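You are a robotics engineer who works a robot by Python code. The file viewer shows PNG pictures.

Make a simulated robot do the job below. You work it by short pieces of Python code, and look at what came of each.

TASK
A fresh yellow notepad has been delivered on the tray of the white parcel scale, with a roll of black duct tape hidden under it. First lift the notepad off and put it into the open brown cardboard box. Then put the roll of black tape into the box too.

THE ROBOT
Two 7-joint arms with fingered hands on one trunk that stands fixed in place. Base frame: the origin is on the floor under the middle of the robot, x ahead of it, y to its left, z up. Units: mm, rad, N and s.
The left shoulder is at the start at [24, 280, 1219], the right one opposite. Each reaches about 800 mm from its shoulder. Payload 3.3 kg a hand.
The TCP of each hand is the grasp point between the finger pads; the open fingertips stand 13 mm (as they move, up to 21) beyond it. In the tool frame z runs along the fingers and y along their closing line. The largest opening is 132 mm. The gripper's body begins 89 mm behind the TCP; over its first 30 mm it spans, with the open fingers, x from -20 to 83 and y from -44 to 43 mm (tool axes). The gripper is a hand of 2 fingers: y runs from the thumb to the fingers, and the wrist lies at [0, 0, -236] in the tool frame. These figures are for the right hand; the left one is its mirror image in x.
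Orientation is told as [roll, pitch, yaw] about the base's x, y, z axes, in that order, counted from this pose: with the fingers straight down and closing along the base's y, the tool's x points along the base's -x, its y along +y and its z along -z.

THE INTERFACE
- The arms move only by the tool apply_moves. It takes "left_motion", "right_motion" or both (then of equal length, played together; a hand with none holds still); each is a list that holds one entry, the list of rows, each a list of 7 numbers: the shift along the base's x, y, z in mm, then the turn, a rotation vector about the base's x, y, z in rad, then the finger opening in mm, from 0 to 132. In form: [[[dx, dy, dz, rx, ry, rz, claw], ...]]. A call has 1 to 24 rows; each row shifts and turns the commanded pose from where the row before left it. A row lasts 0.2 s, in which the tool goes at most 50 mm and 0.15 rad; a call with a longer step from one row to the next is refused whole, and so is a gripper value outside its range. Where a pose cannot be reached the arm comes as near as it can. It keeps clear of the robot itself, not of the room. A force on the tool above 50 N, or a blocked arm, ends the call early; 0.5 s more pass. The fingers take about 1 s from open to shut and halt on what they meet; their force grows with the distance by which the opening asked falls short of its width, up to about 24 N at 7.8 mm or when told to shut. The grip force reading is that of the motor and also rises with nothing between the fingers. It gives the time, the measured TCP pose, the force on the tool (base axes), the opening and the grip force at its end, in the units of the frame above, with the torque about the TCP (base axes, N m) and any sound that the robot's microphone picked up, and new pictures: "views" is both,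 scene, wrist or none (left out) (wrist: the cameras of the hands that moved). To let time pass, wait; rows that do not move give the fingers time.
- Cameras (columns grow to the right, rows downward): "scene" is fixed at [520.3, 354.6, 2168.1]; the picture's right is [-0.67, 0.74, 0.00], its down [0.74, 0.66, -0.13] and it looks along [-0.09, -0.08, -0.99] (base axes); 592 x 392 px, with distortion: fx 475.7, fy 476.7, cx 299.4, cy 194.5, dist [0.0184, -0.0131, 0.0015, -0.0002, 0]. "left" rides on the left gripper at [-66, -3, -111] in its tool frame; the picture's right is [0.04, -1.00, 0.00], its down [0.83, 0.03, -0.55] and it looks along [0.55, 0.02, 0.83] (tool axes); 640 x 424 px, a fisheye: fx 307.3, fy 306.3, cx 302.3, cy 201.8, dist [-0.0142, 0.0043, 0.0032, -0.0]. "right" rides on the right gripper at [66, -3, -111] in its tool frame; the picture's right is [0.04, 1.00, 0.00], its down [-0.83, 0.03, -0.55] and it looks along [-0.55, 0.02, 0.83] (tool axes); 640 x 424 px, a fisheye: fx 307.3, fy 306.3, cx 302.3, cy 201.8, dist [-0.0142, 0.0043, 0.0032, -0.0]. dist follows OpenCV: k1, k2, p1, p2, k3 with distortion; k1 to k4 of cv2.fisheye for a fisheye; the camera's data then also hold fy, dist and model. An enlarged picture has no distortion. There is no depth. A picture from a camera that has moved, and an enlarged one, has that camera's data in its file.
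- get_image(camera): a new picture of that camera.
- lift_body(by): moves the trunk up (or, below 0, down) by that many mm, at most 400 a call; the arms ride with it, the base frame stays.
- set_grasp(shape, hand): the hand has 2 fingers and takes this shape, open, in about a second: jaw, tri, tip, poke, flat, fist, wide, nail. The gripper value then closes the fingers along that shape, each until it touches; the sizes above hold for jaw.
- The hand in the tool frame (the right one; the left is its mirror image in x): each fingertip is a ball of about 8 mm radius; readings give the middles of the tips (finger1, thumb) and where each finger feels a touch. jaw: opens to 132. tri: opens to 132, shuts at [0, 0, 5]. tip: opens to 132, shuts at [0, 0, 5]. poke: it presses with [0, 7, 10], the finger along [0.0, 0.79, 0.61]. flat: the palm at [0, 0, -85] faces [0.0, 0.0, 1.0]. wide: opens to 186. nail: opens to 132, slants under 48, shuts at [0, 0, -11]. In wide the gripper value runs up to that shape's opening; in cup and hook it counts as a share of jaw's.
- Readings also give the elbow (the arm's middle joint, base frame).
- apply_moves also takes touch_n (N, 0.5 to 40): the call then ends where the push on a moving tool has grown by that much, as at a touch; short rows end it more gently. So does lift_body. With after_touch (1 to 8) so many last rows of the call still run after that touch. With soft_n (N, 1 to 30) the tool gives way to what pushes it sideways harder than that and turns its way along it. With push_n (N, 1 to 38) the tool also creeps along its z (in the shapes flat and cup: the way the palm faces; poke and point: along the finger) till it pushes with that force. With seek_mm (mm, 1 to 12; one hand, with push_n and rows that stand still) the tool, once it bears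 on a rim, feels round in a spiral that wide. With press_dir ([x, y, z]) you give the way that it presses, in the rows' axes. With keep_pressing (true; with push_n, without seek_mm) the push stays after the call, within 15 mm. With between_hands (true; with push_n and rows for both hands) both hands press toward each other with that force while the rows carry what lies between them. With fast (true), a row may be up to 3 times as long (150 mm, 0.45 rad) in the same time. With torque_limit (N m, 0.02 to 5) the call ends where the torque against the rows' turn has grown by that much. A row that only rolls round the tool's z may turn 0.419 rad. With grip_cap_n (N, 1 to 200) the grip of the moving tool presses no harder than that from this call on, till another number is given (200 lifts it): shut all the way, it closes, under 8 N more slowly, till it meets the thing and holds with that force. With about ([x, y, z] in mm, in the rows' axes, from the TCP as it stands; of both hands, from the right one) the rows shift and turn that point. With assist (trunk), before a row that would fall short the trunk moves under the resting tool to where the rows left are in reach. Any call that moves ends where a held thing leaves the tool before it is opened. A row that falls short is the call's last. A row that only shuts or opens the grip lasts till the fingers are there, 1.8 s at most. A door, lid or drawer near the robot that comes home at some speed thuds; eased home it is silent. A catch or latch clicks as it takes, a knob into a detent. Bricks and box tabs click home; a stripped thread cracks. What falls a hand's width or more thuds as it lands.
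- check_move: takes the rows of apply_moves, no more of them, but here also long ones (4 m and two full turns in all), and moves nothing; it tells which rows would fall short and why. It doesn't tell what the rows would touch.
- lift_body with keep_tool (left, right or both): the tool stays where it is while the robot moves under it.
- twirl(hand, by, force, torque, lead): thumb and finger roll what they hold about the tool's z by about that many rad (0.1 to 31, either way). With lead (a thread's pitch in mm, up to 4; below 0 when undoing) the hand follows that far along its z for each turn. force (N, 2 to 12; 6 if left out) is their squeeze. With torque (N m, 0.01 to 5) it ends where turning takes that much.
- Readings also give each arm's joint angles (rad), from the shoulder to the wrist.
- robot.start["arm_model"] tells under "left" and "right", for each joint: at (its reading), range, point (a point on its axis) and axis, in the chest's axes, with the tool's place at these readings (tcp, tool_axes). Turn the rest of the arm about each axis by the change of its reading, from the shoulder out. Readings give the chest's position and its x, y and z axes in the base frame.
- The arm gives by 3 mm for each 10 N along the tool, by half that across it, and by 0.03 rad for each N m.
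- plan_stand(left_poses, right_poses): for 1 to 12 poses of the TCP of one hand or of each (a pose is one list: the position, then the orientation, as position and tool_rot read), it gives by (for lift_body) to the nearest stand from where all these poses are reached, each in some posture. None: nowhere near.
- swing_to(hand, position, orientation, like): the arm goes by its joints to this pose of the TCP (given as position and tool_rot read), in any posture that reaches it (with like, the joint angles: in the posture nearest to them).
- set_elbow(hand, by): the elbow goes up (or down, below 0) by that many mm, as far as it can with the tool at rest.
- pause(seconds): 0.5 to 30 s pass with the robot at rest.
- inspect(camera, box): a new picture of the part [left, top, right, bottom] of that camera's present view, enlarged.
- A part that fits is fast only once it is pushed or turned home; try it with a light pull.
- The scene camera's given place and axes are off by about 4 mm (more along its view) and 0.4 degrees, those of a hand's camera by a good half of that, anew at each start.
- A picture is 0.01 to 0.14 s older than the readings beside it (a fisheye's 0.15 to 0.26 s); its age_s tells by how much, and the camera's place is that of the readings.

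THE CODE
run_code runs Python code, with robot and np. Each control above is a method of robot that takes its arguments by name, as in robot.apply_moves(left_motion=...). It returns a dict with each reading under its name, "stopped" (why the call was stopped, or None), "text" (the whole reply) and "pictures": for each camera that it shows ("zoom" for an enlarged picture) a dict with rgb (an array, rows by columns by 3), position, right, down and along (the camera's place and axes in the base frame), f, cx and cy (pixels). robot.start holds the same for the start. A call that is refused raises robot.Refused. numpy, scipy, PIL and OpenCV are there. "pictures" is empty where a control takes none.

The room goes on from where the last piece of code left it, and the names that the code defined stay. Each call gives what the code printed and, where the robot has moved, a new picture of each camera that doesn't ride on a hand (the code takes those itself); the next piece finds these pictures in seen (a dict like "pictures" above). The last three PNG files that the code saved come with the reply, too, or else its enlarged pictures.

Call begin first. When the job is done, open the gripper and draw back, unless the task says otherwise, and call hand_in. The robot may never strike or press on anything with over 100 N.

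Request:
begin()

```text
The code runs in /workdir/runs/start0.
time_s: 0.0
left_position: [307.6, 476.0, 1277.1]
left_tool_rot: [-0.002, 0.0, -0.001]
left_contact_force: [0.2, -0.9, 0.1]
left_torque: [0.01, -0.02, -0.02]
left_width: 132.0
left_gripper_force: 0.1
left_shape: jaw
left_fingertips: [[-0.2, 73.8, 5.6], [-0.4, -75.6, 5.0]]
left_joint angles: [2.967, 0.154, 2.337, 1.346, 1.035, 1.529, -1.351]
left_elbow: [97.6, 346.4, 1494.0]
right_position: [283.4, 26.8, 1304.6]
right_tool_rot: [0.002, 0.003, 0.001]
right_contact_force: [0.0, -0.1, 0.5]
right_torque: [0.01, -0.01, 0.01]
right_width: 132.0
right_gripper_force: 0.1
right_shape: jaw
right_fingertips: [[-0.6, 73.8, 4.4], [0.1, -74.4, 5.0]]
right_joint angles: [2.604, -0.271, -2.121, 0.801, 0.967, 1.988, -2.78]
right_elbow: [183.4, -178.8, 1443.1]
trunk travel left (down, up): [-500.0, 261.0]
chest position: [8.8, 1.6, 1219.6]
chest axes: [[0.9997, 0.0002, -0.0224], [-0.0002, 1.0, -0.0019], [0.0224, 0.0019, 0.9997]]
at 0 s; pictures: scene
```

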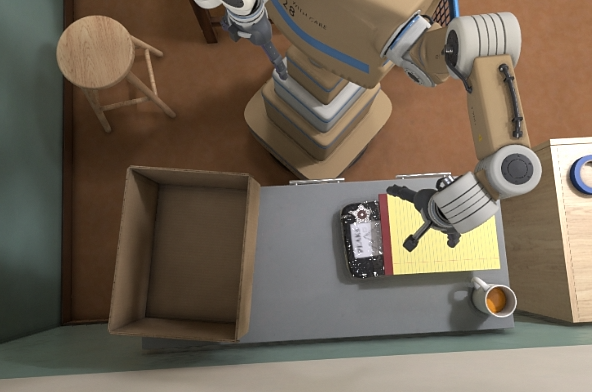

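```python
from PIL import Image
import cv2, json
print(robot.start.keys())
for k,v in robot.start['pictures'].items():
    print(k,{a:b for a,b in v.items() if a!='rgb'})
r=robot.inspect(camera='scene',box=[320,160,540,330])
Image.fromarray(r['pictures']['zoom']['rgb']).save('z.png')
for c in ['left','right']:
    r=robot.get_image(camera=c)
    p=r['pictures'][c]
    print({a:b for a,b in p.items() if a!='rgb'})
    Image.fromarray(p['rgb']).save(c+'.png')
print(robot.start['arm_model'])
```

```text
dict_keys(['stopped', 'text', 'time_s', 'left_position', 'left_tool_rot', 'left_contact_force', 'left_torque', 'left_width', 'left_gripper_force', 'left_shape', 'left_fingertips', 'left_joint angles', 'left_elbow', 'right_position', 'right_tool_rot', 'right_contact_force', 'right_torque', 'right_width', 'right_gripper_force', 'right_shape', 'right_fingertips', 'right_joint angles', 'right_elbow', 'trunk travel left (down, up)', 'chest position', 'chest axes', 'pictures', 'arm_model'])
scene {'position': array([ 520.3,  354.6, 2168.1]), 'right': array([-0.6698,  0.7426,  0.    ]), 'down': array([ 0.7367,  0.6645, -0.1251]), 'along': array([-0.0929, -0.0838, -0.9921]), 'f': 475.7, 'cx': 299.4, 'cy': 194.5, 'fy': 476.7, 'dist': array([ 0.0184, -0.0131,  0.0015, -0.0002,  0.    ]), 'model': 'radial', 'age_s': 0.051}
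right {'position': array([ 218.7,   22.9, 1416.8]), 'right': array([-4.180e-02,  9.992e-01, -3.000e-04]), 'down': array([0.833 , 0.035 , 0.5522]), 'along': array([ 0.5517,  0.0228, -0.8337]), 'f': 307.3, 'cx': 302.3, 'cy': 201.8, 'fy': 306.3, 'dist': array([-0.0142,  0.0043,  0.0032, -0.    ]), 'model': 'fisheye', 'age_s': 0.209}
left {'position': array([ 374.8,  472.8, 1388.2]), 'right': array([-4.070e-02, -9.992e-01,  9.000e-04]), 'down': array([-0.8326,  0.0344,  0.5528]), 'along': array([-0.5524,  0.0217, -0.8333]), 'f': 307.3, 'cx': 302.3, 'cy': 201.8, 'fy': 306.3, 'dist': array([-0.0142,  0.0043,  0.0032, -0.    ]), 'model': 'fisheye', 'age_s': 0.211}
{'position': array([ 374.8,  472.8, 1388.2]), 'right': array([-4.070e-02, -9.992e-01,  9.000e-04]), 'down': array([-0.8326,  0.0344,  0.5528]), 'along': array([-0.5524,  0.0217, -0.8333]), 'f': 307.3, 'cx': 302.3, 'cy': 201.8, 'fy': 306.3, 'dist': array([-0.0142,  0.0043,  0.0032, -0.    ]), 'model': 'fisheye', 'age_s': 0.211}
{'position': array([ 218.7,   22.9, 1416.8]), 'right': array([-4.180e-02,  9.992e-01, -3.000e-04]), 'down': array([0.833 , 0.035 , 0.5522]), 'along': array([ 0.5517,  0.0228, -0.8337]), 'f': 307.3, 'cx': 302.3, 'cy': 201.8, 'fy': 306.3, 'dist': array([-0.0142,  0.0043,  0.0032, -0.    ]), 'model': 'fisheye', 'age_s': 0.209}
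{'left': {'at': [2.96654, 0.15359, 2.33752, 1.34513, 1.03481, 1.52873, -1.35071], 'range': [[-1.15192, 2.96706], [-0.40143, 2.56563], [-2.56563, 2.56563], [0.03491, 2.51327], [-1.46608, 1.46608], [-2.00713, 2.00713], [-3.00197, 3.00197]], 'point': [[16.7, 211.8, 1.3], [16.7, 277.9, 1.4], [31.5, 291.1, 86.5], [84.8, 342.1, 278.6], [221.1, 485.9, 306.4], [290.1, 470.4, 305.1], [291.5, 470.6, 250.1]], 'axis': [[0.0, -1.0, -0.0019], [-0.9852, -0.0004, 0.1715], [-0.1695, -0.1511, -0.9739], [-0.7277, 0.6856, 0.0203], [-0.0165, 0.012, -0.9998], [0.2179, 0.9759, 0.0081], [-0.0245, -0.0029, 0.9997]], 'slides': [False, False, False, False, False, False, False], 'tcp': [295.9, 471.1, 68.8], 'tool_axes': [[-0.9997, -0.0003, -0.0245], [-0.0004, 1.0, 0.0029], [0.0245, 0.0029, -0.9997]]}, 'right': {'at': [2.60316, -0.27122, -2.1211, 0.80041, 0.96779, 1.98758, -2.78048], 'range': [[-1.15192, 2.96706], [-0.40143, 2.56563], [-2.56563, 2.56563], [0.03491, 2.51327], [-1.46608, 1.46608], [-2.00713, 2.00713], [-3.00197, 3.00197]], 'point': [[16.7, -216.5, 0.5], [16.7, -282.5, 0.4], [59.6, -259.3, 72.8], [169.3, -181.7, 228.7], [287.9, -38.9, 303.4], [264.3, 21.5, 331.6], [265.6, 21.7, 276.6]], 'axis': [[0.0, -1.0, -0.0019], [0.8599, 0.001, -0.5104], [0.4917, 0.2664, 0.829], [-0.8045, 0.5031, 0.3155], [0.1209, -0.3814, 0.9165], [-0.9352, -0.3534, -0.0237], [0.0242, 0.003, -0.9997]], 'slides': [False, False, False, False, False, False, False], 'tcp': [270.0, 22.2, 95.3], 'tool_axes': [[-0.9997, 0.0, -0.0242], [-0.0001, 1.0, 0.003], [0.0242, 0.003, -0.9997]]}}
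at 0 s; pictures: z.png, left.png, right.png
```

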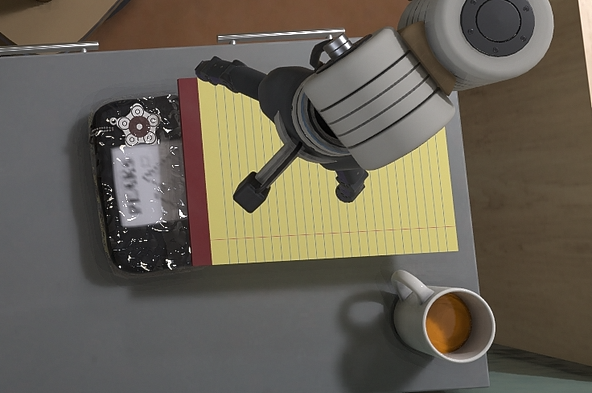

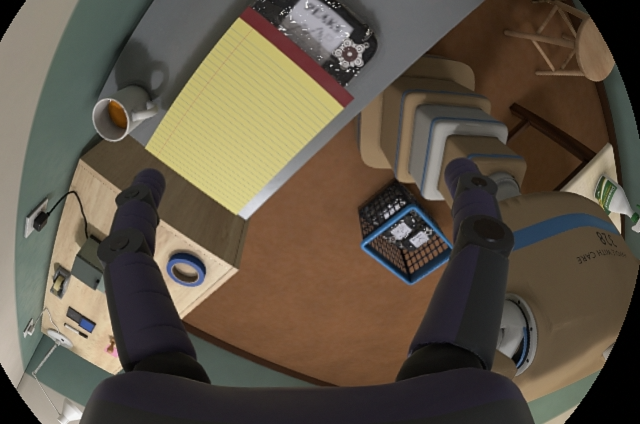

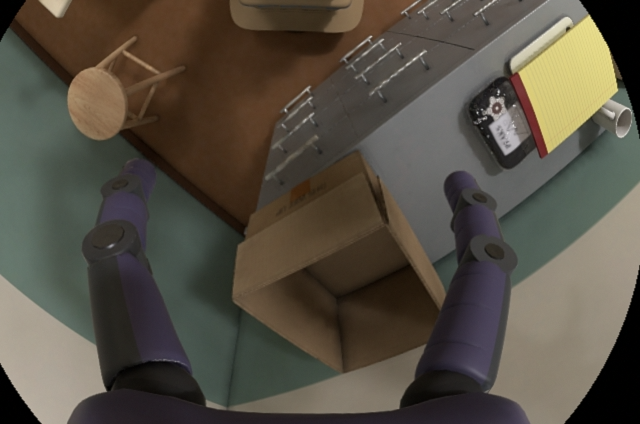

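```python
from scipy.spatial.transform import Rotation as Rot
np.set_printoptions(precision=3,suppress=True)
def ray(p,u,v):
    m=p.get('model'); fy=p.get('fy',p['f'])
    K=np.array([[p['f'],0,p['cx']],[0,fy,p['cy']],[0,0,1.]])
    pt=np.array([[[u,v]]],float)
    if m=='fisheye':
        xd=(u-p['cx'])/p['f']; yd=(v-p['cy'])/fy; td=np.hypot(xd,yd); k=p['dist']; t=td
        for i in range(20):
            t=td/(1+k[0]*t**2+k[1]*t**4+k[2]*t**6+k[3]*t**8)
        s=np.sin(t)/max(td,1e-9); d=np.array([xd*s,yd*s,np.cos(t)])
    elif m=='radial':
        x,y=cv2.undistortPoints(pt,K,np.array(p['dist']))[0,0]; d=np.array([x,y,1])
    else:
        d=np.array([(u-p['cx'])/p['f'],(v-p['cy'])/fy,1])
    w=d[0]*np.array(p['right'])+d[1]*np.array(p['down'])+d[2]*np.array(p['along'])
    return np.array(p['position'],float),w/np.linalg.norm(w)
def proj(p,X):
    d=np.array(X,float)-p['position']; c=np.array([d@p['right'],d@p['down'],d@p['along']]); fy=p.get('fy',p['f']); m=p.get('model')
    if m=='fisheye':
        r=np.hypot(c[0],c[1]); t=np.arctan2(r,c[2]); k=p['dist']; td=t*(1+k[0]*t**2+k[1]*t**4+k[2]*t**6+k[3]*t**8)
        return np.array([p['cx']+p['f']*td*c[0]/r,p['cy']+fy*td*c[1]/r])
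    x,y=c[0]/c[2],c[1]/c[2]
    if m=='radial':
        k1,k2,p1,p2,k3=p['dist']; r2=x*x+y*y; s=1+k1*r2+k2*r2*r2+k3*r2**3
        x,y=x*s+2*p1*x*y+p2*(r2+2*x*x), y*s+p1*(r2+2*y*y)+2*p2*x*y
    return np.array([p['cx']+p['f']*x,p['cy']+fy*y])
def tri(*obs):
    A=np.zeros((3,3));b=np.zeros(3);R=[]
    for p,u,v in obs:
        o,d=ray(p,u,v); M=np.eye(3)-np.outer(d,d);A+=M;b+=M@o;R.append((o,M))
    X=np.linalg.solve(A,b)
    return X,np.array([np.linalg.norm(M@(X-o)) for o,M in R])
def onz(p,u,v,z):
    o,d=ray(p,u,v); return o+d*(z-o[2])/d[2]
S0=robot.start['pictures']['scene'];L0=robot.start['pictures']['left'];R0=robot.start['pictures']['right']
print('pad near-binding',tri((S0,379,194),(L0,354,98),(R0,510,75)))
print('pad far-binding',tri((S0,385,276),(L0,250,6),(R0,541,158)))
print('pad far-end',tri((S0,500,268),(L0,146,147)))
print('pad near-end',tri((L0,239,214),(R0,590,15)))
print('box near right',tri((S0,249,175),(R0,386,224)))
print('box near left',tri((S0,128,167),(R0,234,299)))
print('box far left',tri((S0,108,332),(R0,343,372)))
print('mug',tri((S0,501,300),(L0,112,120)))
print('cab corner',tri((S0,499,177),(L0,246,219)))
for i,(c,b) in enumerate([('right',[450,0,640,180]),('left',[80,0,400,230])]):
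    r=robot.inspect(camera=c,box=b)
    Image.fromarray(r['pictures']['zoom']['rgb']).save(f'z{i}.png')
```

```text
pad near-binding (array([256.103, 401.839, 926.065]), array([6.924, 4.279, 7.611]))
pad far-binding (array([407.987, 550.712, 928.669]), array([6.153, 5.644, 4.552]))
pad far-end (array([196.251, 761.464, 920.3  ]), array([1.574, 1.574]))
pad near-end (array([ 58.495, 599.749, 933.597]), array([6.377, 6.377]))
box near right (array([ 463.858,  147.744, 1093.645]), array([0.472, 0.472]))
box near left (array([ 635.555,  -73.332, 1093.752]), array([3.198, 3.198]))
box far left (array([ 924.894,  153.433, 1094.355]), array([2.129, 2.129]))
mug (array([260.792, 809.279, 934.741]), array([1.219, 1.219]))
cab corner (array([ -5.985, 613.926, 871.942]), array([6.455, 6.455]))
at 0 s; pictures: z0.png, z1.png
```

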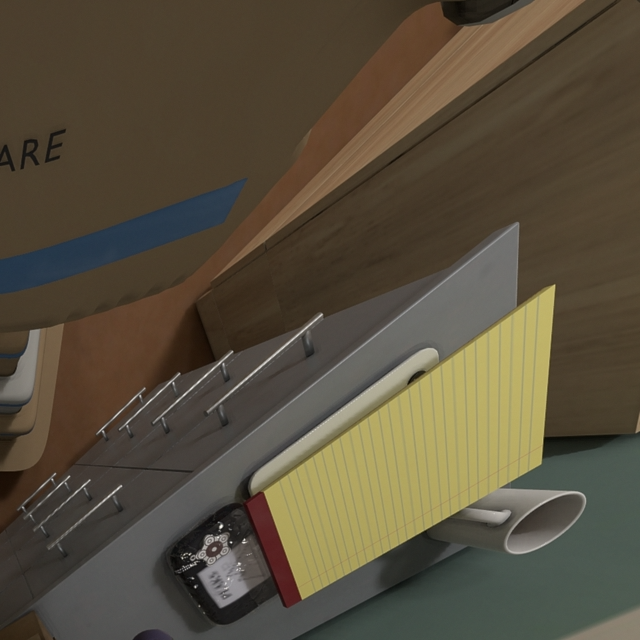

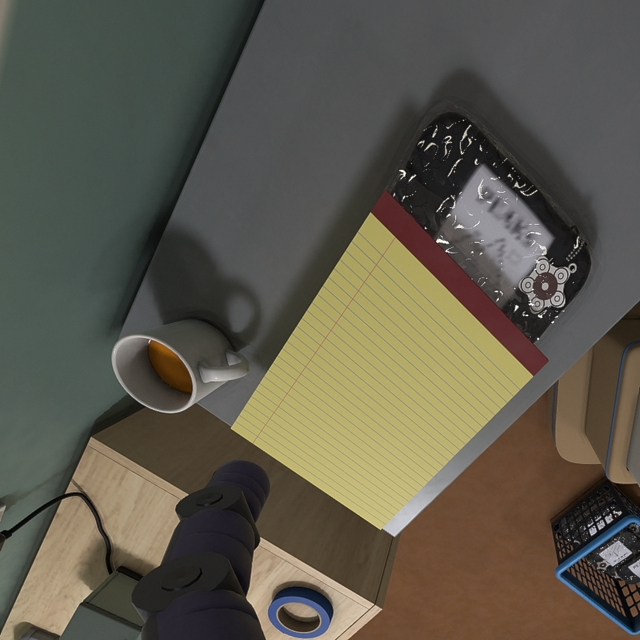

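```python
RZ=np.diag([-1.,1,-1])
def rpy2R(r): return Rot.from_euler('xyz',r).as_matrix()@RZ
def R2rpy(R): return Rot.from_matrix(R@RZ).as_euler('xyz')
ST=dict(robot.start)
def upd(r):
    for k,v in r.items():
        if k not in('pictures','text'): ST[k]=v
    return r
def pose(h='left'): return np.array(ST[h+'_position'],float),rpy2R(ST[h+'_tool_rot'])
def show(h='left'):
    print(ST['stopped'],'| pos',ST[h+'_position'],'rot',ST[h+'_tool_rot'],'F',ST[h+'_contact_force'],'T',ST[h+'_torque'],'w',ST[h+'_width'],'gf',ST[h+'_gripper_force'],'\n  q',ST[h+'_joint angles'],'elbow',ST[h+'_elbow'],'chest',ST['chest position'])
CL={'left':132.,'right':132.}
def mkrows(P,R=None,h='left',w=None,step=35,rstep=0.11,n=None,P0=None,R0_=None):
    p0,r0=pose(h)
    if P0 is not None: p0=P0
    if R0_ is not None: r0=R0_
    d=np.array(P,float)-p0 if P is not None else np.zeros(3)
    rv=Rot.from_matrix(R@r0.T).as_rotvec() if R is not None else np.zeros(3)
    if n is None: n=max(1,int(np.ceil(max(np.linalg.norm(d)/step,np.linalg.norm(rv)/rstep))))
    if w is None: w=CL[h]
    return [[*map(float,d/n),*map(float,rv/n),float(w)] for i in range(n)]
def play(rows,h='left',**kw):
    for i in range(0,len(rows),24):
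        r=upd(robot.apply_moves(**{h+'_motion':[rows[i:i+24]]},**kw)); CL[h]=rows[min(i+23,len(rows)-1)][6]
        if r['stopped']: break
    return r
def go(P,R=None,h='left',w=None,step=35,rstep=0.11,n=None,**kw):
    r=play(mkrows(P,R,h,w,step,rstep,n),h,**kw); show(h); return r
def chk(P,R=None,h='left'):
    r=robot.check_move(**{h+'_motion':[mkrows(P,R,h,n=12)]}); print(r['text']); return r
def pic(c,name=None):
    p=robot.get_image(camera=c)['pictures'][c]
    if name: Image.fromarray(p['rgb']).save(name+'.png')
    return p
def zoom(c,box,name=None):
    p=robot.inspect(camera=c,box=box)['pictures']['zoom']
    if name: Image.fromarray(p['rgb']).save(name+'.png')
    return p
def Rzy(z,y):
    z=np.array(z,float);z/=np.linalg.norm(z);y=np.array(y,float);y-=z*(y@z);y/=np.linalg.norm(y)
    return np.column_stack([np.cross(y,z),y,z])
UP=np.array([0,0,1.])
a=onz(S0,262,186,860);b=onz(S0,470,176,860)
U=(b-a)/np.linalg.norm(b-a);W=np.cross(U,UP);print(U,W)
def uw(X): X=np.array(X,float);return np.array([X@U,X@W,X[2]])
def xyz(u,w,z): return u*U+w*W+z*UP
for X in [[256,402,926],[408,551,928],[196,761,920],[58,600,933],[464,148,1094],[636,-73,1094],[925,153,1094],[261,809,935],[-6,614,872],[24,280,1219]]: print(X,uw(X))
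for yaw in [-0.8,0.8,-1.6,1.6,-2.4,2.4]:
    print(yaw);chk([250,480,1250],rpy2R([0,0,yaw]))
```

```text
[-0.705  0.709  0.   ] [ 0.709  0.705 -0.   ]
[256, 402, 926] [104.502 464.994 926.   ]
[408, 551, 928] [102.959 677.838 928.   ]
[196, 761, 920] [401.353 675.613 920.   ]
[58, 600, 933] [384.515 464.233 933.   ]
[464, 148, 1094] [-222.269  433.355 1094.   ]
[636, -73, 1094] [-500.255  399.462 1094.   ]
[925, 153, 1094] [-543.813  763.742 1094.   ]
[261, 809, 935] [389.55  755.548 935.   ]
[-6, 614, 872] [439.573 428.728 872.   ]
[24, 280, 1219] [ 181.603  214.468 1219.   ]
-0.8
every row is in reach
left fingertips at the last pose, as now bent (base frame): [[302.0, 530.0, 1246.0], [196.0, 426.0, 1246.0]]
0.8
every row is in reach
left fingertips at the last pose, as now bent (base frame): [[196.0, 530.0, 1246.0], [303.0, 426.0, 1246.0]]
-1.6
every row is in reach
left fingertips at the last pose, as now bent (base frame): [[323.0, 476.0, 1246.0], [174.0, 480.0, 1246.0]]
1.6
every row is in reach
left fingertips at the last pose, as now bent (base frame): [[175.0, 476.0, 1246.0], [324.0, 480.0, 1246.0]]
-2.4
left hand would fall short: row 9, 10, 11, 12 (row 9: joint 5, 7 at its end (1 is at the shoulder); short by 3.0 mm and 0.07 rad; another posture of the arm reaches the last pose; with assist the robot looks for a place from which the rows are in reach)
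left fingertips at the last pose, as now bent (base frame): [[299.0, 424.0, 1246.0], [198.0, 533.0, 1246.0]]
2.4
every row is in reach
left fingertips at the last pose, as now bent (base frame): [[199.0, 424.0, 1246.0], [300.0, 534.0, 1246.0]]
at 0 s; pictures: scene
```

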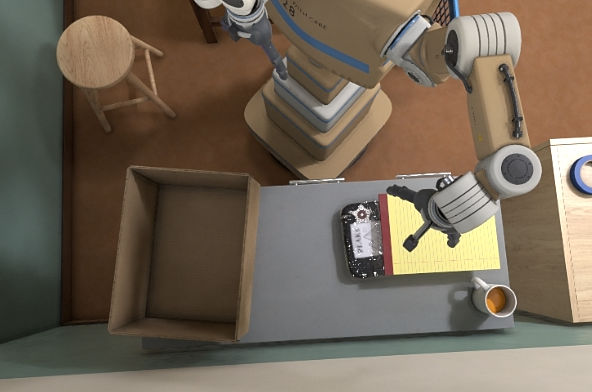

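```python
from scipy.optimize import least_squares
AM=robot.start['arm_model']
def fk(q,h='left',chest=None,axes=None):
    m=AM[h]; T=np.eye(4); pts=[]
    for i in range(7):
        p=np.array(m['point'][i]);a=np.array(m['axis'][i]);a=a/np.linalg.norm(a)
        pts.append(T[:3,:3]@p+T[:3,3])
        R=Rot.from_rotvec(a*(q[i]-m['at'][i])).as_matrix();M=np.eye(4);M[:3,:3]=R;M[:3,3]=p-R@p;T=T@M
    tcp=T[:3,:3]@np.array(m['tcp'])+T[:3,3]; Rt=T[:3,:3]@np.array(m['tool_axes']).T
    C=np.array(ST['chest axes'] if axes is None else axes).T; c=np.array(ST['chest position'] if chest is None else chest)
    return C@tcp+c,C@Rt,np.array(pts)@C.T+c
print(fk(ST['left_joint angles']))
RG=np.array(AM['left']['range'])
def ik(P,R,q0,dz=0,h='left',reg=0.0):
    c=np.array(ST['chest position'])+[0,0,dz]
    def f(q):
        p,r,_=fk(q,h,c); return np.r_[(p-P),200*Rot.from_matrix(r@R.T).as_rotvec(),reg*(q-q0)]
    s=least_squares(f,np.clip(q0,RG[:,0]+.031,RG[:,1]-.031),bounds=(RG[:,0]+.03,RG[:,1]-.03),max_nfev=60)
    return s.x,np.linalg.norm(s.fun[:6])
rng=np.random.default_rng(0)
best=0
for i in range(2000):
    q=rng.uniform(RG[:,0],RG[:,1]);p,r,pts=fk(q);best=max(best,np.linalg.norm(p-236*r[:,2]-pts[1]))
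print('max wrist',best)
for name,P,R in [('box down',xyz(-380,600,1000),Rzy(-UP,U)),('box down near',xyz(-330,500,950),Rzy(-UP,U)),('box tilt',xyz(-400,600,1020),Rzy(-U*0.57-UP*0.82,UP)),('grasp',xyz(250,490,925),Rzy(W,UP)),('grasp2',xyz(250,490,925),Rzy(W,-UP))]:
    print(name,robot.plan_stand(left_poses=[[*map(float,P),*map(float,R2rpy(R))]])['text'])
```

```text
(array([ 305.725,  472.941, 1280.7  ]), array([[-1.   , -0.001,  0.002],
       [-0.001,  1.   ,  0.   ],
       [-0.002,  0.   , -1.   ]]), array([[  25.482,  213.406, 1220.123],
       [  25.471,  279.506, 1220.097],
       [  42.13 ,  292.906, 1304.818],
       [  99.604,  344.373, 1495.576],
       [ 236.374,  488.36 , 1519.877],
       [ 305.333,  472.898, 1517.06 ],
       [ 305.474,  472.945, 1462.045]]))
max wrist 563.1868723793317
box down by: None
box down near by: None
box tilt by: None
grasp by: 0.0
grasp2 by: 0.0
at 0 s; pictures: scene
```

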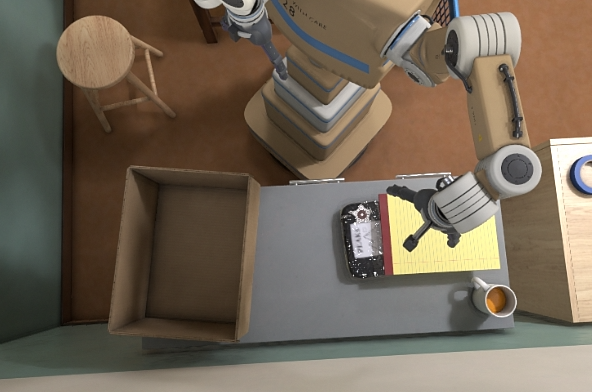

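```python
print('desk corner',[uw(tri((S0,552,139),(L0,239,268))[0])],tri((S0,552,139),(L0,239,268))[1])
print('desk far',uw(tri((S0,573,321),(L0,80,159))[0]))
def sols(P,R,dz=0,n=40):
    out=[]
    for i in range(n):
        q,e=ik(P,R,rng.uniform(RG[:,0],RG[:,1]),dz)
        if e<1:
            c=np.array(ST['chest position'])+[0,0,dz]
            mg=np.min(np.minimum(q-RG[:,0],RG[:,1]-q))
            out.append((mg,q,uw(fk(q,chest=c)[2][3])))
    out.sort(key=lambda t:-t[0]); return out
def handR(a,n,psi,s):
    b=np.cross(n,a); return Rzy(a*np.cos(psi)-b*np.sin(psi),s*n)
th=np.radians(50);psi=np.radians(25)
a2=-U*np.cos(th)-UP*np.sin(th); n2=-U*np.sin(th)+UP*np.cos(th)
for s in (1,-1):
    for name,P,R,dz in [('grasp',xyz(290,490,925),handR(W,UP,psi,s),0),('pre',xyz(335,390,925),handR(W,UP,psi,s),0),('box',xyz(-385,545,1010),handR(a2,n2,psi,s),0)]:
        o=sols(P,R,dz); print(s,name,len(o))
        for t in o[:4]: print('   ',round(t[0],2),t[1],t[2])
```

```text
desk corner [array([635.314, 317.424, 805.995])] [3.218 3.218]
desk far [629.646 834.185 816.34 ]
1 grasp 10
    0.23 [-0.844 -0.175  1.127  1.904 -0.599  0.61   0.43 ] [ 312.557   45.795 1021.686]
    0.18 [-0.466 -0.218  1.658  1.833 -1.244  0.458  0.232] [252.199  92.616 964.432]
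    0.12 [-1.028 -0.064  0.841  1.923 -0.201  0.646  0.563] [ 353.583   44.34  1057.827]
    0.06 [-1.094  0.001  0.725  1.925 -0.026  0.65   0.622] [ 371.326   50.026 1072.532]
1 pre 4
    0.11 [-0.739 -0.29   1.637  1.67  -1.336  0.782  0.073] [ 280.474   34.4   1013.118]
    0.11 [-0.771 -0.296  1.586  1.682 -1.276  0.805  0.094] [ 283.119   29.551 1018.784]
    0.05 [-1.105 -0.262  1.041  1.784 -0.549  0.968  0.391] [ 322.008   -0.96  1083.14 ]
    0.03 [-0.684 -0.278  1.725  1.647 -1.436  0.738  0.04 ] [ 276.288   43.473 1003.627]
1 box 0
-1 grasp 4
    0.24 [-0.877 -0.16   1.078  1.908 -0.533  0.619 -2.69 ] [ 319.322   44.209 1027.766]
    0.18 [-0.674 -0.219  1.37   1.877 -0.906  0.555 -2.811] [282.152  61.168 993.249]
    0.11 [-0.513 -0.223  1.593  1.844 -1.17   0.483 -2.889] [258.343  84.466 970.339]
    0.05 [-1.105  0.014  0.704  1.924  0.006  0.65  -2.508] [ 374.538   51.527 1075.077]
-1 pre 3
    0.1 [-1.051 -0.28   1.134  1.771 -0.684  0.951 -2.809] [ 313.98     1.193 1072.129]
    0.03 [-0.875 -0.304  1.423  1.719 -1.075  0.87  -2.971] [ 292.787   16.151 1037.639]
    0.03 [-1.122 -0.254  1.011  1.787 -0.503  0.973 -2.732] [ 324.852   -1.26  1086.633]
-1 box 0
at 0 s; pictures: none, as the robot has not moved
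```

```python
import time
t0=time.time()
def bestik(P,R,dz,n=8,q0s=()):
    b=(1e9,None)
    for i in range(n+len(q0s)):
        q,e=ik(P,R,q0s[i] if i<len(q0s) else rng.uniform(RG[:,0],RG[:,1]),dz)
        if e<b[0]: b=(e,q)
        if e<0.5:break
    return b
for s in (1,):
  for thd in (50,65):
    for pd in (0,25,45):
        th=np.radians(thd);psi=np.radians(pd)
        a2=-U*np.cos(th)-UP*np.sin(th); n2=-U*np.sin(th)+UP*np.cos(th)
        for dz in (-150,0,150):
            P=xyz(-500,590-100*np.tan(psi),865)-190*a2
            e,q=bestik(P,handR(a2,n2,psi,s),dz)
            print(s,thd,pd,dz,uw(P),round(e,1),q)
print(time.time()-t0)
```

```text
1 50 0 -150 [-377.87   590.    1010.548] 3.7 [ 1.919 -0.005 -2.536  0.24  -0.276  1.115  2.121]
1 50 0 0 [-377.87   590.    1010.548] 0.0 [ 1.67   0.021 -2.209  0.276 -0.549  0.794  1.671]
1 50 0 150 [-377.87   590.    1010.548] 13.8 [ 1.189 -0.105  0.621  0.202 -0.001 -0.865 -1.087]
1 50 25 -150 [-377.87   543.369 1010.548] 29.9 [ 1.83   0.073 -2.353  0.202 -0.001  1.364  2.263]
1 50 25 0 [-377.87   543.369 1010.548] 25.4 [ 1.577  0.07  -2.338  0.202 -0.001  1.203  2.085]
1 50 25 150 [-377.87   543.369 1010.548] 46.4 [ 1.322  0.059 -2.292  0.202 -0.001  0.951  1.904]
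1 50 45 -150 [-377.87   490.    1010.548] 46.9 [ 1.652 -0.086  1.006  0.202 -0.001 -1.737 -0.889]
1 50 45 0 [-377.87   490.    1010.548] 47.6 [ 1.517  0.068 -2.17   0.202 -0.001  1.385  2.051]
1 50 45 150 [-377.87   490.    1010.548] 71.4 [ 1.285  0.054 -2.179  0.202 -0.001  1.156  1.867]
1 65 0 -150 [-419.703  590.    1037.198] 57.4 [ 1.767 -0.171  0.281  0.202 -0.001 -1.374 -0.615]
1 65 0 0 [-419.703  590.    1037.198] 42.5 [ 1.525 -0.176  0.256  0.202 -0.001 -1.203 -0.676]
1 65 0 150 [-419.703  590.    1037.198] 55.4 [ 1.466 -0.114 -2.536  0.225 -0.295  0.662  2.002]
1 65 25 -150 [-419.703  543.369 1037.198] 78.9 [ 1.909 -0.027 -2.499  0.202 -0.001  1.342  2.474]
1 65 25 0 [-419.703  543.369 1037.198] 66.8 [ 1.676 -0.041 -2.529  0.202 -0.001  1.194  2.347]
1 65 25 150 [-419.703  543.369 1037.198] 78.4 [ 1.435 -0.052 -2.535  0.202 -0.003  0.959  2.215]
1 65 45 -150 [-419.703  490.    1037.198] 89.4 [ 1.834  0.002 -2.232  0.202 -0.001  1.481  2.501]
1 65 45 0 [-419.703  490.    1037.198] 82.5 [ 1.612 -0.017 -2.296  0.202 -0.001  1.352  2.33 ]
1 65 45 150 [-419.703  490.    1037.198] 97.9 [ 1.387 -0.032 -2.335  0.202 -0.001  1.137  2.172]
13.258953094482422
at 0 s; pictures: none, as the robot has not moved
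```

```python
t0=time.time()
for s in (1,):
  for thd in (50,65):
    for pd in (-12,-25,-40):
        th=np.radians(thd);psi=np.radians(pd)
        a2=-U*np.cos(th)-UP*np.sin(th); n2=-U*np.sin(th)+UP*np.cos(th)
        for dz in (-50,100):
            P=xyz(-500,590+85*np.tan(psi),865)-190*a2
            e,q=bestik(P,handR(a2,n2,psi,s),dz)
            print(s,thd,pd,dz,uw(P),round(e,1),q)
for pd in (0,-12,-25):
    psi=np.radians(pd)
    for dz in (0,120,240):
      for back in (0,70):
        R=handR(W,UP,psi,1);P=xyz(248+85*np.tan(psi),487,925)-back*R[:,2]
        o=sols(P,R,dz,n=14)
        print(pd,dz,back,len(o),o[0] if o else None)
print(time.time()-t0)
```

```text
1 50 -12 -50 [-377.87   571.933 1010.548] 0.0 [ 1.492  0.14  -0.706  0.657 -1.163 -0.631  0.923]
1 50 -12 100 [-377.87   571.933 1010.548] 0.0 [ 1.159  0.138 -0.701  0.684 -0.799 -0.59   0.629]
1 50 -25 -50 [-377.87   550.364 1010.548] 0.0 [ 1.655  0.211 -1.404  1.082 -1.087 -0.516  1.63 ]
1 50 -25 100 [-377.87   550.364 1010.548] 0.0 [ 0.772 -0.073 -0.388  1.13  -0.047 -1.073 -0.153]
1 50 -40 -50 [-377.87   518.677 1010.548] 0.0 [ 1.279  0.022 -0.839  1.201 -1.104 -1.372  1.312]
1 50 -40 100 [-377.87   518.677 1010.548] 0.0 [ 0.763 -0.128 -0.841  1.099  0.641 -1.051 -0.307]
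1 65 -12 -50 [-419.703  571.933 1037.198] 21.0 [ 1.612 -0.243  0.045  0.202 -0.001 -1.237 -0.507]
1 65 -12 100 [-419.703  571.933 1037.198] 29.0 [ 1.577 -0.213 -2.536  0.262 -0.522  0.578  1.966]
1 65 -25 -50 [-419.703  550.364 1037.198] 1.2 [ 1.605 -0.331 -0.244  0.202 -0.001 -1.223 -0.29 ]
1 65 -25 100 [-419.703  550.364 1037.198] 4.0 [ 1.324 -0.314 -0.388  0.202 -0.001 -0.956 -0.204]
1 65 -40 -50 [-419.703  518.677 1037.198] 0.0 [ 1.424 -0.281 -0.711  0.645 -0.335 -1.437  0.323]
1 65 -40 100 [-419.703  518.677 1037.198] 0.0 [ 1.232 -0.306 -0.981  0.446 -0.17  -1.12   0.407]
0 0 0 1 (np.float64(0.13388853171912696), array([-1.018,  0.05 ,  0.051,  2.184,  0.829,  0.244,  0.356]), array([ 357.889,   58.973, 1048.037]))
0 0 70 3 (np.float64(0.068540797717904), array([-1.083,  0.254, -0.417,  2.155,  1.352,  0.4  ,  0.423]), array([ 395.193,   86.98 , 1068.696]))
0 120 0 4 (np.float64(0.0762358549893356), array([-0.659,  0.287, -0.393,  1.453,  1.39 ,  0.252,  0.817]), array([ 341.914,  154.651, 1103.968]))
0 120 70 1 (np.float64(0.33071174100707423), array([-0.821, -0.022, -0.127,  1.525,  1.127,  0.595,  0.702]), array([ 312.789,   67.524, 1125.171]))
0 240 0 6 (np.float64(0.3177024965909018), array([-0.247, -0.084,  0.555,  0.652,  0.535,  1.117,  0.562]), array([ 211.266,  170.344, 1172.714]))
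0 240 70 8 (np.float64(0.28591231422931984), array([-0.282, -0.012,  0.92 ,  0.321, -0.857,  1.421, -0.618]), array([ 243.19 ,  178.767, 1176.775]))
-12 0 0 3 (np.float64(0.16351218290473435), array([-0.778,  0.132, -0.281,  2.193,  1.303,  0.155,  0.141]), array([334.724, 103.032, 998.469]))
-12 0 70 3 (np.float64(0.1911135446423473), array([-0.91 , -0.04 , -0.392,  2.201,  1.275,  0.398,  0.134]), array([ 317.519,   45.265, 1025.547]))
-12 120 0 7 (np.float64(0.2137791108004722), array([-0.592, -0.188,  0.125,  1.601,  0.904,  0.465,  0.405]), array([ 244.024,   78.717, 1089.346]))
-12 120 70 3 (np.float64(0.1705595675145184), array([-0.658, -0.145, -0.2  ,  1.52 ,  1.296,  0.492,  0.573]), array([ 258.168,   69.21 , 1098.877]))
-12 240 0 13 (np.float64(0.2820044516730946), array([ 0.033, -0.119,  0.701,  0.317,  0.934,  1.211,  0.798]), array([ 150.499,  221.443, 1169.169]))
-12 240 70 10 (np.float64(0.2492724645110396), array([-0.16 , -0.152,  1.144,  0.342, -0.94 ,  1.38 , -0.829]), array([ 195.523,  173.207, 1171.017]))
-25 0 0 2 (np.float64(0.1033111889861229), array([-0.537, -0.111, -0.248,  2.132,  1.363,  0.211, -0.08 ]), array([243.486,  95.878, 960.612]))
-25 0 70 1 (np.float64(0.04457965273662823), array([-0.624, -0.244, -0.42 ,  2.111,  1.422,  0.431, -0.06 ]), array([226.133,  53.222, 980.861]))
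-25 120 0 3 (np.float64(0.09694528936278468), array([-0.364, -0.161, -0.097,  1.437,  1.369,  0.311,  0.446]), array([ 202.521,  122.493, 1063.55 ]))
-25 120 70 0 None
-25 240 0 10 (np.float64(0.24530973701593856), array([ 0.074, -0.156,  1.421,  0.332, -0.8  ,  1.285, -0.857]), array([ 153.543,  216.941, 1168.812]))
-25 240 70 10 (np.float64(0.16120079379830748), array([ 0.027, -0.195,  1.229,  0.196, -0.784,  1.549, -0.856]), array([ 150.476,  202.062, 1169.399]))
32.05659604072571
at 0 s; pictures: none, as the robot has not moved
```

```python
go(xyz(230,590,1130),rpy2R([0,0,0.8]))
robot.pause(seconds=0.5)
L1=pic('left','a')
go(xyz(230,600,1130),rpy2R([0,0,-0.6]))
robot.pause(seconds=0.5)
L2=pic('left','b')
```

```text
None | pos [256.9, 580.4, 1129.2] rot [-0.001, -0.001, 0.806] F [0.0, 0.3, 0.5] T [0.02, 0.01, 0.01] w 132.0 gf 0.0 
  q [2.644, 0.171, 1.84, 1.689, 0.86, 0.955, -1.279] elbow [169.7, 356.1, 1459.5] chest [8.8, 2.0, 1219.6]
None | pos [262.7, 583.3, 1133.0] rot [0.0, 0.004, -0.608] F [0.4, -0.1, 0.8] T [-0.01, 0.01, 0.03] w 132.0 gf 0.0 
  q [2.498, 0.192, 1.67, 1.58, 1.215, 0.881, -2.503] elbow [196.1, 362.7, 1438.0] chest [9.0, 2.1, 1219.8]
at 7 s; pictures: scene, a.png, b.png
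```

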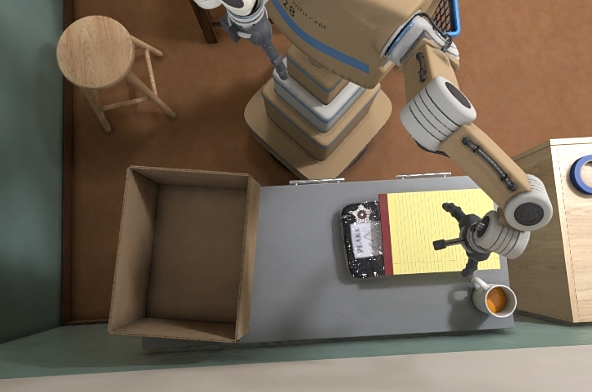

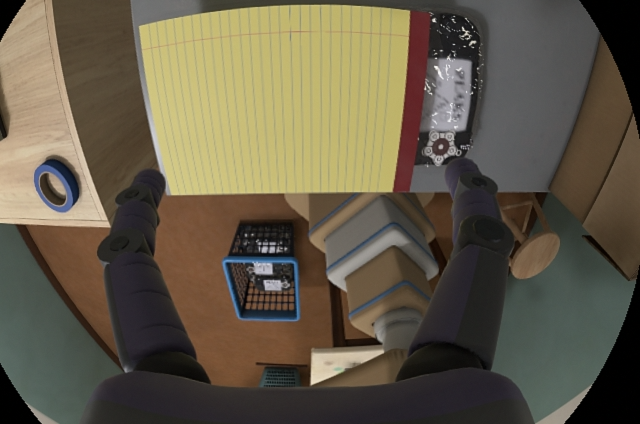

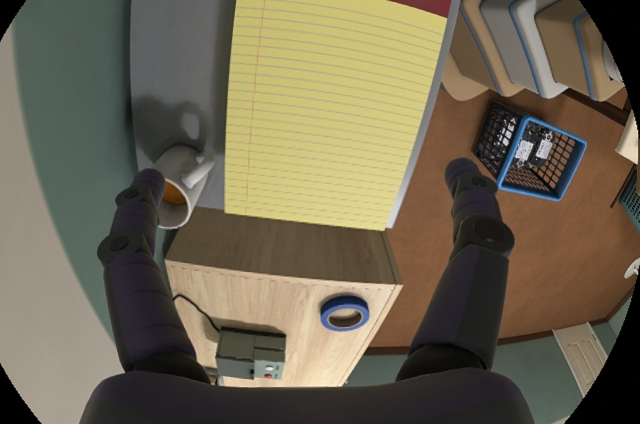

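```python
S1=seen['scene']
def T(n,*o):
    X,e=tri(*o);print(n,uw(X),e);return X
c1=T('near free',(L1,169,194),(L2,384,229),(L0,239,214))
c2=T('far free',(L1,140,26),(L2,225,213),(L0,146,147),(S0,500,268))
c3=T('near bind',(L1,409,192),(L0,354,98),(S1,379,194))
c4=T('far bind',(L1,431,13),(S1,385,276),(L0,241,15))
T('near bind yellow',(L1,393,192),(L2,448,17),(L0,345,107))
T('cab corner',(L2,394,229),(L0,246,219))
T('desk',(L1,110,226),(L2,402,286),(L0,239,268))
T('star',(L1,441,147),(L0,353,53),(S1,362,214))
for pd in (-15,):
  R=handR(W,UP,np.radians(pd),-1)
  for dz in (0,100,160):
    for P in (xyz(210,400,1000),xyz(210,410,925),xyz(225,487,925),xyz(210,450,1100)):
        o=sols(P,R,dz,n=16); print(dz,uw(P),len(o),o[0] if o else None)
```

```text
near free [412.735 452.961 909.146] [1.94  1.47  3.346]
far free [397.21  674.435 931.516] [0.512 3.027 2.755 2.774]
near bind [100.87  468.617 937.644] [2.889 2.619 4.316]
far bind [106.968 676.523 942.227] [ 2.769 10.156 11.078]
near bind yellow [120.949 462.212 929.93 ] [0.22  1.016 1.081]
cab corner [415.657 434.219 902.477] [1.702 1.702]
desk [628.376 320.629 819.208] [2.435 5.017 5.811]
star [ 54.6   515.311 907.193] [2.36  5.286 5.107]
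0 [ 210.  400. 1000.] 0 None
0 [210. 410. 925.] 0 None
0 [225. 487. 925.] 0 None
0 [ 210.  450. 1100.] 0 None
100 [ 210.  400. 1000.] 1 (np.float64(0.06185582837121273), array([-0.835, -0.081, -0.446,  2.045,  1.404,  0.441, -2.92 ]), array([ 296.863,   47.52 , 1111.092]))
100 [210. 410. 925.] 4 (np.float64(0.18355057710040587), array([-0.695, -0.218, -0.187,  1.647,  1.26 ,  0.512, -2.684]), array([ 248.056,   50.846, 1088.204]))
100 [225. 487. 925.] 3 (np.float64(0.10526568422914223), array([-0.591, -0.296,  0.202,  1.726,  0.8  ,  0.452, -2.876]), array([ 221.135,   61.662, 1074.865]))
100 [ 210.  450. 1100.] 0 None
160 [ 210.  400. 1000.] 3 (np.float64(0.04698700529022437), array([-0.716, -0.134, -0.342,  1.7  ,  1.419,  0.452, -2.68 ]), array([ 267.946,   58.752, 1149.38 ]))
160 [210. 410. 925.] 5 (np.float64(0.07819353586565703), array([-0.512, -0.323,  0.069,  1.258,  1.169,  0.695, -2.501]), array([ 197.76 ,   69.435, 1127.45 ]))
160 [225. 487. 925.] 3 (np.float64(0.14979766510911102), array([-0.43 , -0.252,  0.242,  1.338,  0.905,  0.595, -2.672]), array([ 203.125,   99.068, 1112.887]))
160 [ 210.  450. 1100.] 0 None
at 7 s; pictures: none, as the robot has not moved
```

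```python
show('right')
P=[470,-170,1360];R=rpy2R([0,-0.25,0.9])
chk(P,R,'right')
print(R)
```

```text
None | pos [283.6, 27.2, 1304.7] rot [0.0, 0.003, 0.001] F [-0.6, 0.8, 0.6] T [-0.02, -0.01, 0.0] w 132.0 gf 0.0 
  q [2.602, -0.272, -2.119, 0.799, 0.965, 1.99, -2.782] elbow [183.4, -178.8, 1443.1] chest [9.0, 2.1, 1219.8]
right hand would fall short: row 3, 4, 5, 6, 7, 8, 9, 10, 11, 12 (row 3: joint 6, 7 at its end (1 is at the shoulder); short by 8.0 mm and 0.017 rad; the last pose is in reach with the trunk moved by 100.0 mm; with assist the robot looks for a place from which the rows are in reach)
right fingertips at the last pose, as now bent (base frame): [[410.0, -124.0, 1357.0], [526.0, -216.0, 1357.0]]
[[-0.602 -0.783  0.154]
 [-0.759  0.622  0.194]
 [-0.247  0.    -0.969]]
at 7 s; pictures: scene
```

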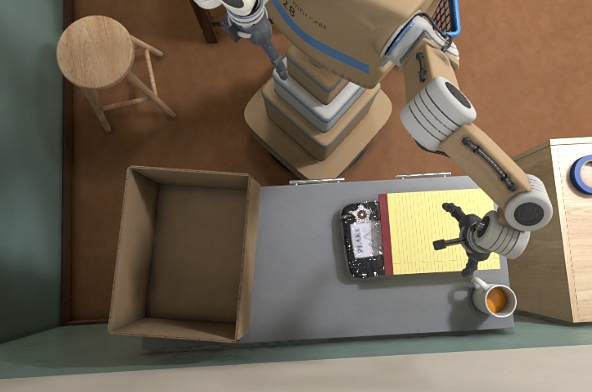

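```python
upd(robot.lift_body(by=120));show();show('right')
try:
    upd(robot.swing_to(hand='right',position=[480,-160,1350],orientation=[0,-0.1,0.9]));show('right')
except robot.Refused as e: print(e)
robot.pause(seconds=0.5)
R1=pic('right','a')
```

```text
None | pos [262.7, 584.1, 1251.6] rot [0.001, 0.004, -0.603] F [-0.2, 0.6, 0.1] T [0.02, 0.02, 0.0] w 132.0 gf 0.1 
  q [2.363, 0.216, 1.538, 1.499, 1.456, 0.777, -2.382] elbow [216.7, 371.3, 1539.8] chest [5.0, 3.4, 1338.6]
None | pos [282.6, 27.6, 1426.0] rot [0.0, 0.005, 0.001] F [-0.1, 0.5, 0.2] T [0.04, -0.01, -0.01] w 132.0 gf 0.1 
  q [2.573, -0.274, -2.115, 0.787, 0.974, 2.002, -2.773] elbow [178.5, -177.8, 1560.7] chest [5.0, 3.4, 1338.6]
None | pos [480.2, -158.6, 1349.0] rot [0.003, -0.106, 0.896] F [0.2, 0.2, -0.5] T [-0.01, 0.0, 0.03] w 132.0 gf 0.1 
  q [2.187, 0.024, -2.58, 0.473, 1.279, 1.99, 2.217] elbow [272.1, -271.7, 1486.9] chest [6.7, 3.1, 1339.1]
at 14 s; pictures: scene, a.png
```

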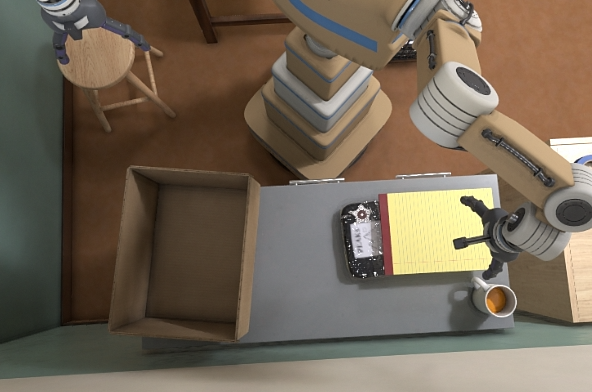

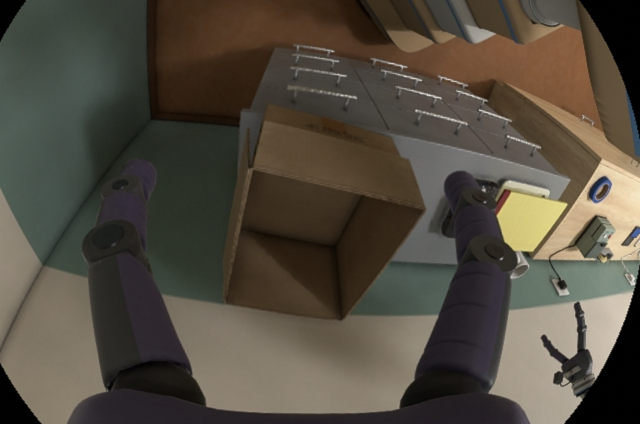

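```python
ZR=zoom('right',[200,90,440,330],'a')
ZS=zoom('scene',[40,150,340,350],'b')
ZP=zoom('right',[440,160,580,300],'c')
print(ZR['rgb'].shape,ZS['rgb'].shape)
```

```text
(640, 640, 3) (393, 592, 3)
at 14 s; pictures: a.png, b.png, c.png
```

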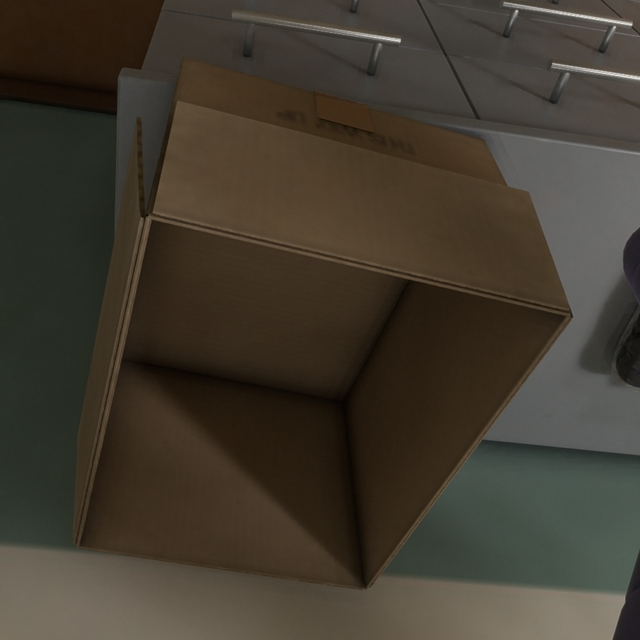

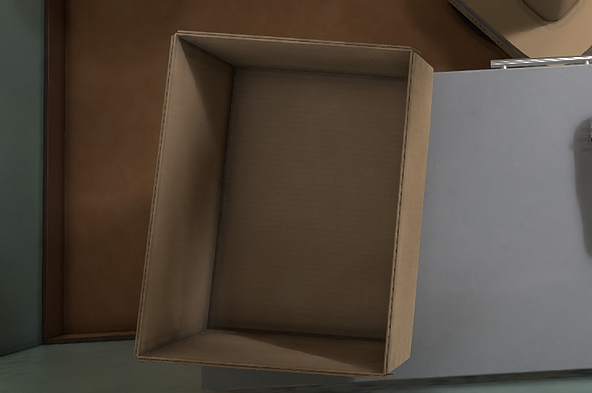

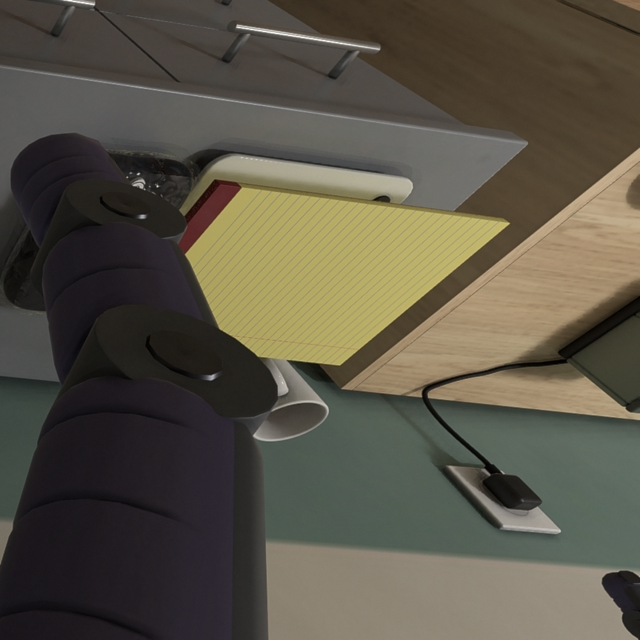

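```python
B1=T('rim near left',(ZR,148,217),(ZS,177,33))
B2=T('rim near right',(ZR,571,314),(ZS,413,50))
B3=T('rim far right',(ZR,366,587),(ZS,386,373))
B4=T('rim far left',(ZR,79,547),(ZS,137,357))
F4=T('floor far left',(ZR,118,360),(ZS,208,329))
for z in (850,860,870):
    print(z,uw(onz(ZR,345,402,z)),uw(onz(ZS,208,329,z)),uw(onz(ZS,235,67,z)))
S2=seen['scene']
T('pad near free',(ZP,511,223),(L1,169,194),(L2,384,229))
T('pad far free',(ZP,342,366),(L1,140,26),(L2,225,213))
T('pad near yellow',(ZP,241,187),(L1,393,192),(L2,448,17))
T('cab corner',(ZP,528,143),(L2,394,229),(L0,246,219))
```

```text
rim near left [-495.753  400.149 1089.095] [0.903 0.903]
rim near right [-216.594  432.151 1095.52 ] [3.806 3.806]
rim far right [-262.427  796.032 1097.54 ] [0.289 0.289]
rim far left [-538.973  765.35  1097.618] [1.117 1.117]
floor far left [-540.035  766.551  854.42 ] [3.177 3.177]
850 [-260.536  803.438  850.   ] [-538.178  766.331  850.   ] [-496.792  404.538  850.   ]
860 [-263.892  792.635  860.   ] [-534.971  765.213  860.   ] [-493.899  406.165  860.   ]
870 [-267.247  781.832  870.   ] [-531.764  764.095  870.   ] [-491.006  407.791  870.   ]
pad near free [401.934 462.923 931.871] [4.066 2.502 3.65 ]
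pad far free [396.442 671.551 938.365] [4.232 3.167 1.065]
pad near yellow [123.115 463.303 935.121] [2.687 1.902 1.303]
cab corner [447.484 415.173 860.668] [3.259 2.095 5.308]
at 14 s; pictures: none, as the robot has not moved
```

```python
upd(robot.lift_body(by=130));show()
Rg=handR(W,UP,np.radians(-8),1)
P=xyz(235,400,1100)
o=sols(P,Rg,0,n=30)
for t in o[:6]: print(t)
print(P,R2rpy(Rg))
```

```text
None | pos [262.7, 583.9, 1382.3] rot [-0.001, 0.005, -0.604] F [0.8, 0.1, -0.1] T [0.01, -0.01, 0.01] w 132.0 gf 0.0 
  q [2.36, 0.22, 1.538, 1.497, 1.454, 0.777, -2.384] elbow [213.5, 373.2, 1667.1] chest [4.8, 2.5, 1468.6]
(np.float64(0.25413637973974557), array([-0.897, -0.092, -0.241,  1.805,  1.212,  0.507,  0.478]), array([ 307.54 ,   41.094, 1267.827]))
(np.float64(0.032799406021121635), array([-0.845,  0.036, -0.409,  1.765,  1.433,  0.419,  0.537]), array([ 324.745,   69.97 , 1256.886]))
(np.float64(0.03242085837091713), array([-0.845,  0.036, -0.41 ,  1.765,  1.434,  0.418,  0.537]), array([ 324.77 ,   70.024, 1256.866]))
(np.float64(0.03000662748862659), array([-0.844,  0.037, -0.412,  1.765,  1.436,  0.417,  0.538]), array([ 324.926,   70.367, 1256.74 ]))
[ 117.893  448.694 1100.   ] [ 1.571  0.    -0.648]
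at 16 s; pictures: scene
```

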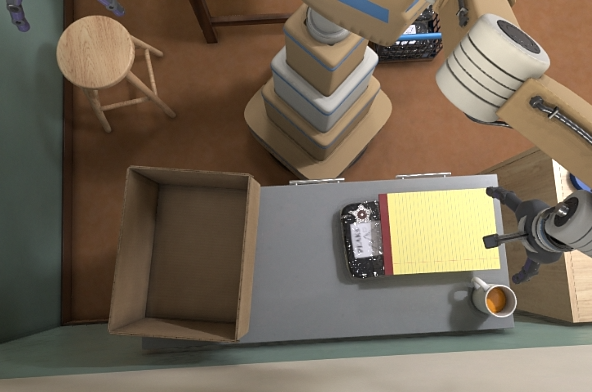

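```python
try:
    upd(robot.swing_to(hand='left',position=[float(x) for x in P],orientation=[float(x) for x in R2rpy(Rg)],like=[-0.897,-0.092,-0.241,1.805,1.212,0.507,0.478]));show()
except robot.Refused as e: print(e)
robot.pause(seconds=0.5)
L3=pic('left','a')
R2=pic('right','b')
```

```text
None | pos [118.0, 448.7, 1100.8] rot [1.572, 0.007, -0.652] F [0.5, 0.0, 0.2] T [-0.01, 0.0, 0.02] w 132.0 gf 0.1 
  q [-0.909, -0.101, -0.227, 1.813, 1.189, 0.515, 0.469] elbow [-190.8, 243.3, 1269.3] chest [3.1, 0.3, 1468.8]
at 23 s; pictures: scene, a.png, b.png
```

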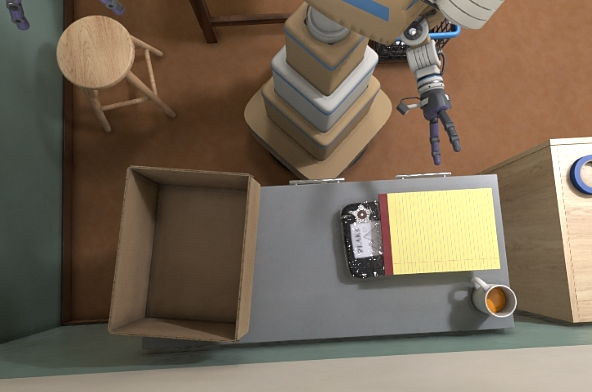

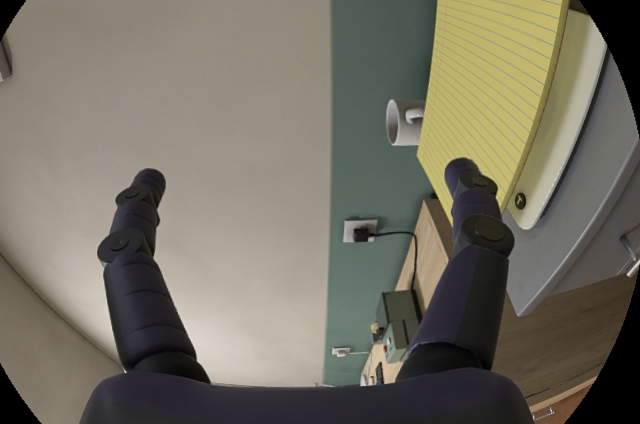

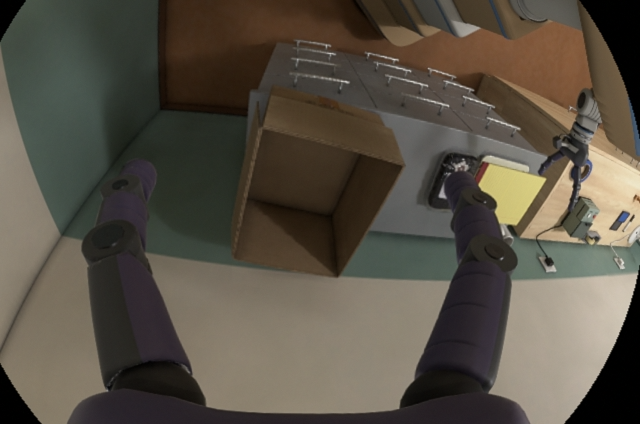

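```python
go(xyz(235,400,1100),Rg,w=40,n=5)
upd(robot.lift_body(by=-125));show()
go(xyz(235,400,922),Rg,step=20)
robot.pause(seconds=0.5)
L4=pic('left','a')
Z4=zoom('left',[200,0,440,240],'b')
Z5=zoom('right',[450,60,640,250],'c')
print(ST['left_fingertips'])
```

```text
None | pos [118.6, 448.7, 1098.0] rot [1.569, -0.005, -0.641] F [0.3, 0.4, -0.3] T [-0.01, 0.02, -0.01] w 54.7 gf 0.1 
  q [-0.901, -0.108, -0.222, 1.806, 1.19, 0.511, 0.475] elbow [-189.1, 242.3, 1266.2] chest [3.3, 0.2, 1468.8]
None | pos [118.3, 449.0, 974.4] rot [1.569, -0.005, -0.641] F [-0.3, -0.1, 0.3] T [-0.01, 0.0, 0.0] w 38.9 gf 0.0 
  q [-0.899, -0.093, -0.244, 1.815, 1.215, 0.503, 0.478] elbow [-185.4, 246.1, 1143.3] chest [2.3, 0.3, 1343.4]
None | pos [116.5, 449.7, 921.7] rot [1.571, -0.002, -0.652] F [-0.1, 0.1, -1.0] T [0.05, 0.04, -0.02] w 38.9 gf 0.2 
  q [-0.75, -0.136, -0.154, 1.471, 1.241, 0.583, 0.677] elbow [-156.5, 236.0, 1117.5] chest [2.8, 0.3, 1343.6]
[[0.1, 28.0, 5.0], [-0.1, -29.6, 4.9]]
at 28 s; pictures: scene, a.png, b.png, c.png
```

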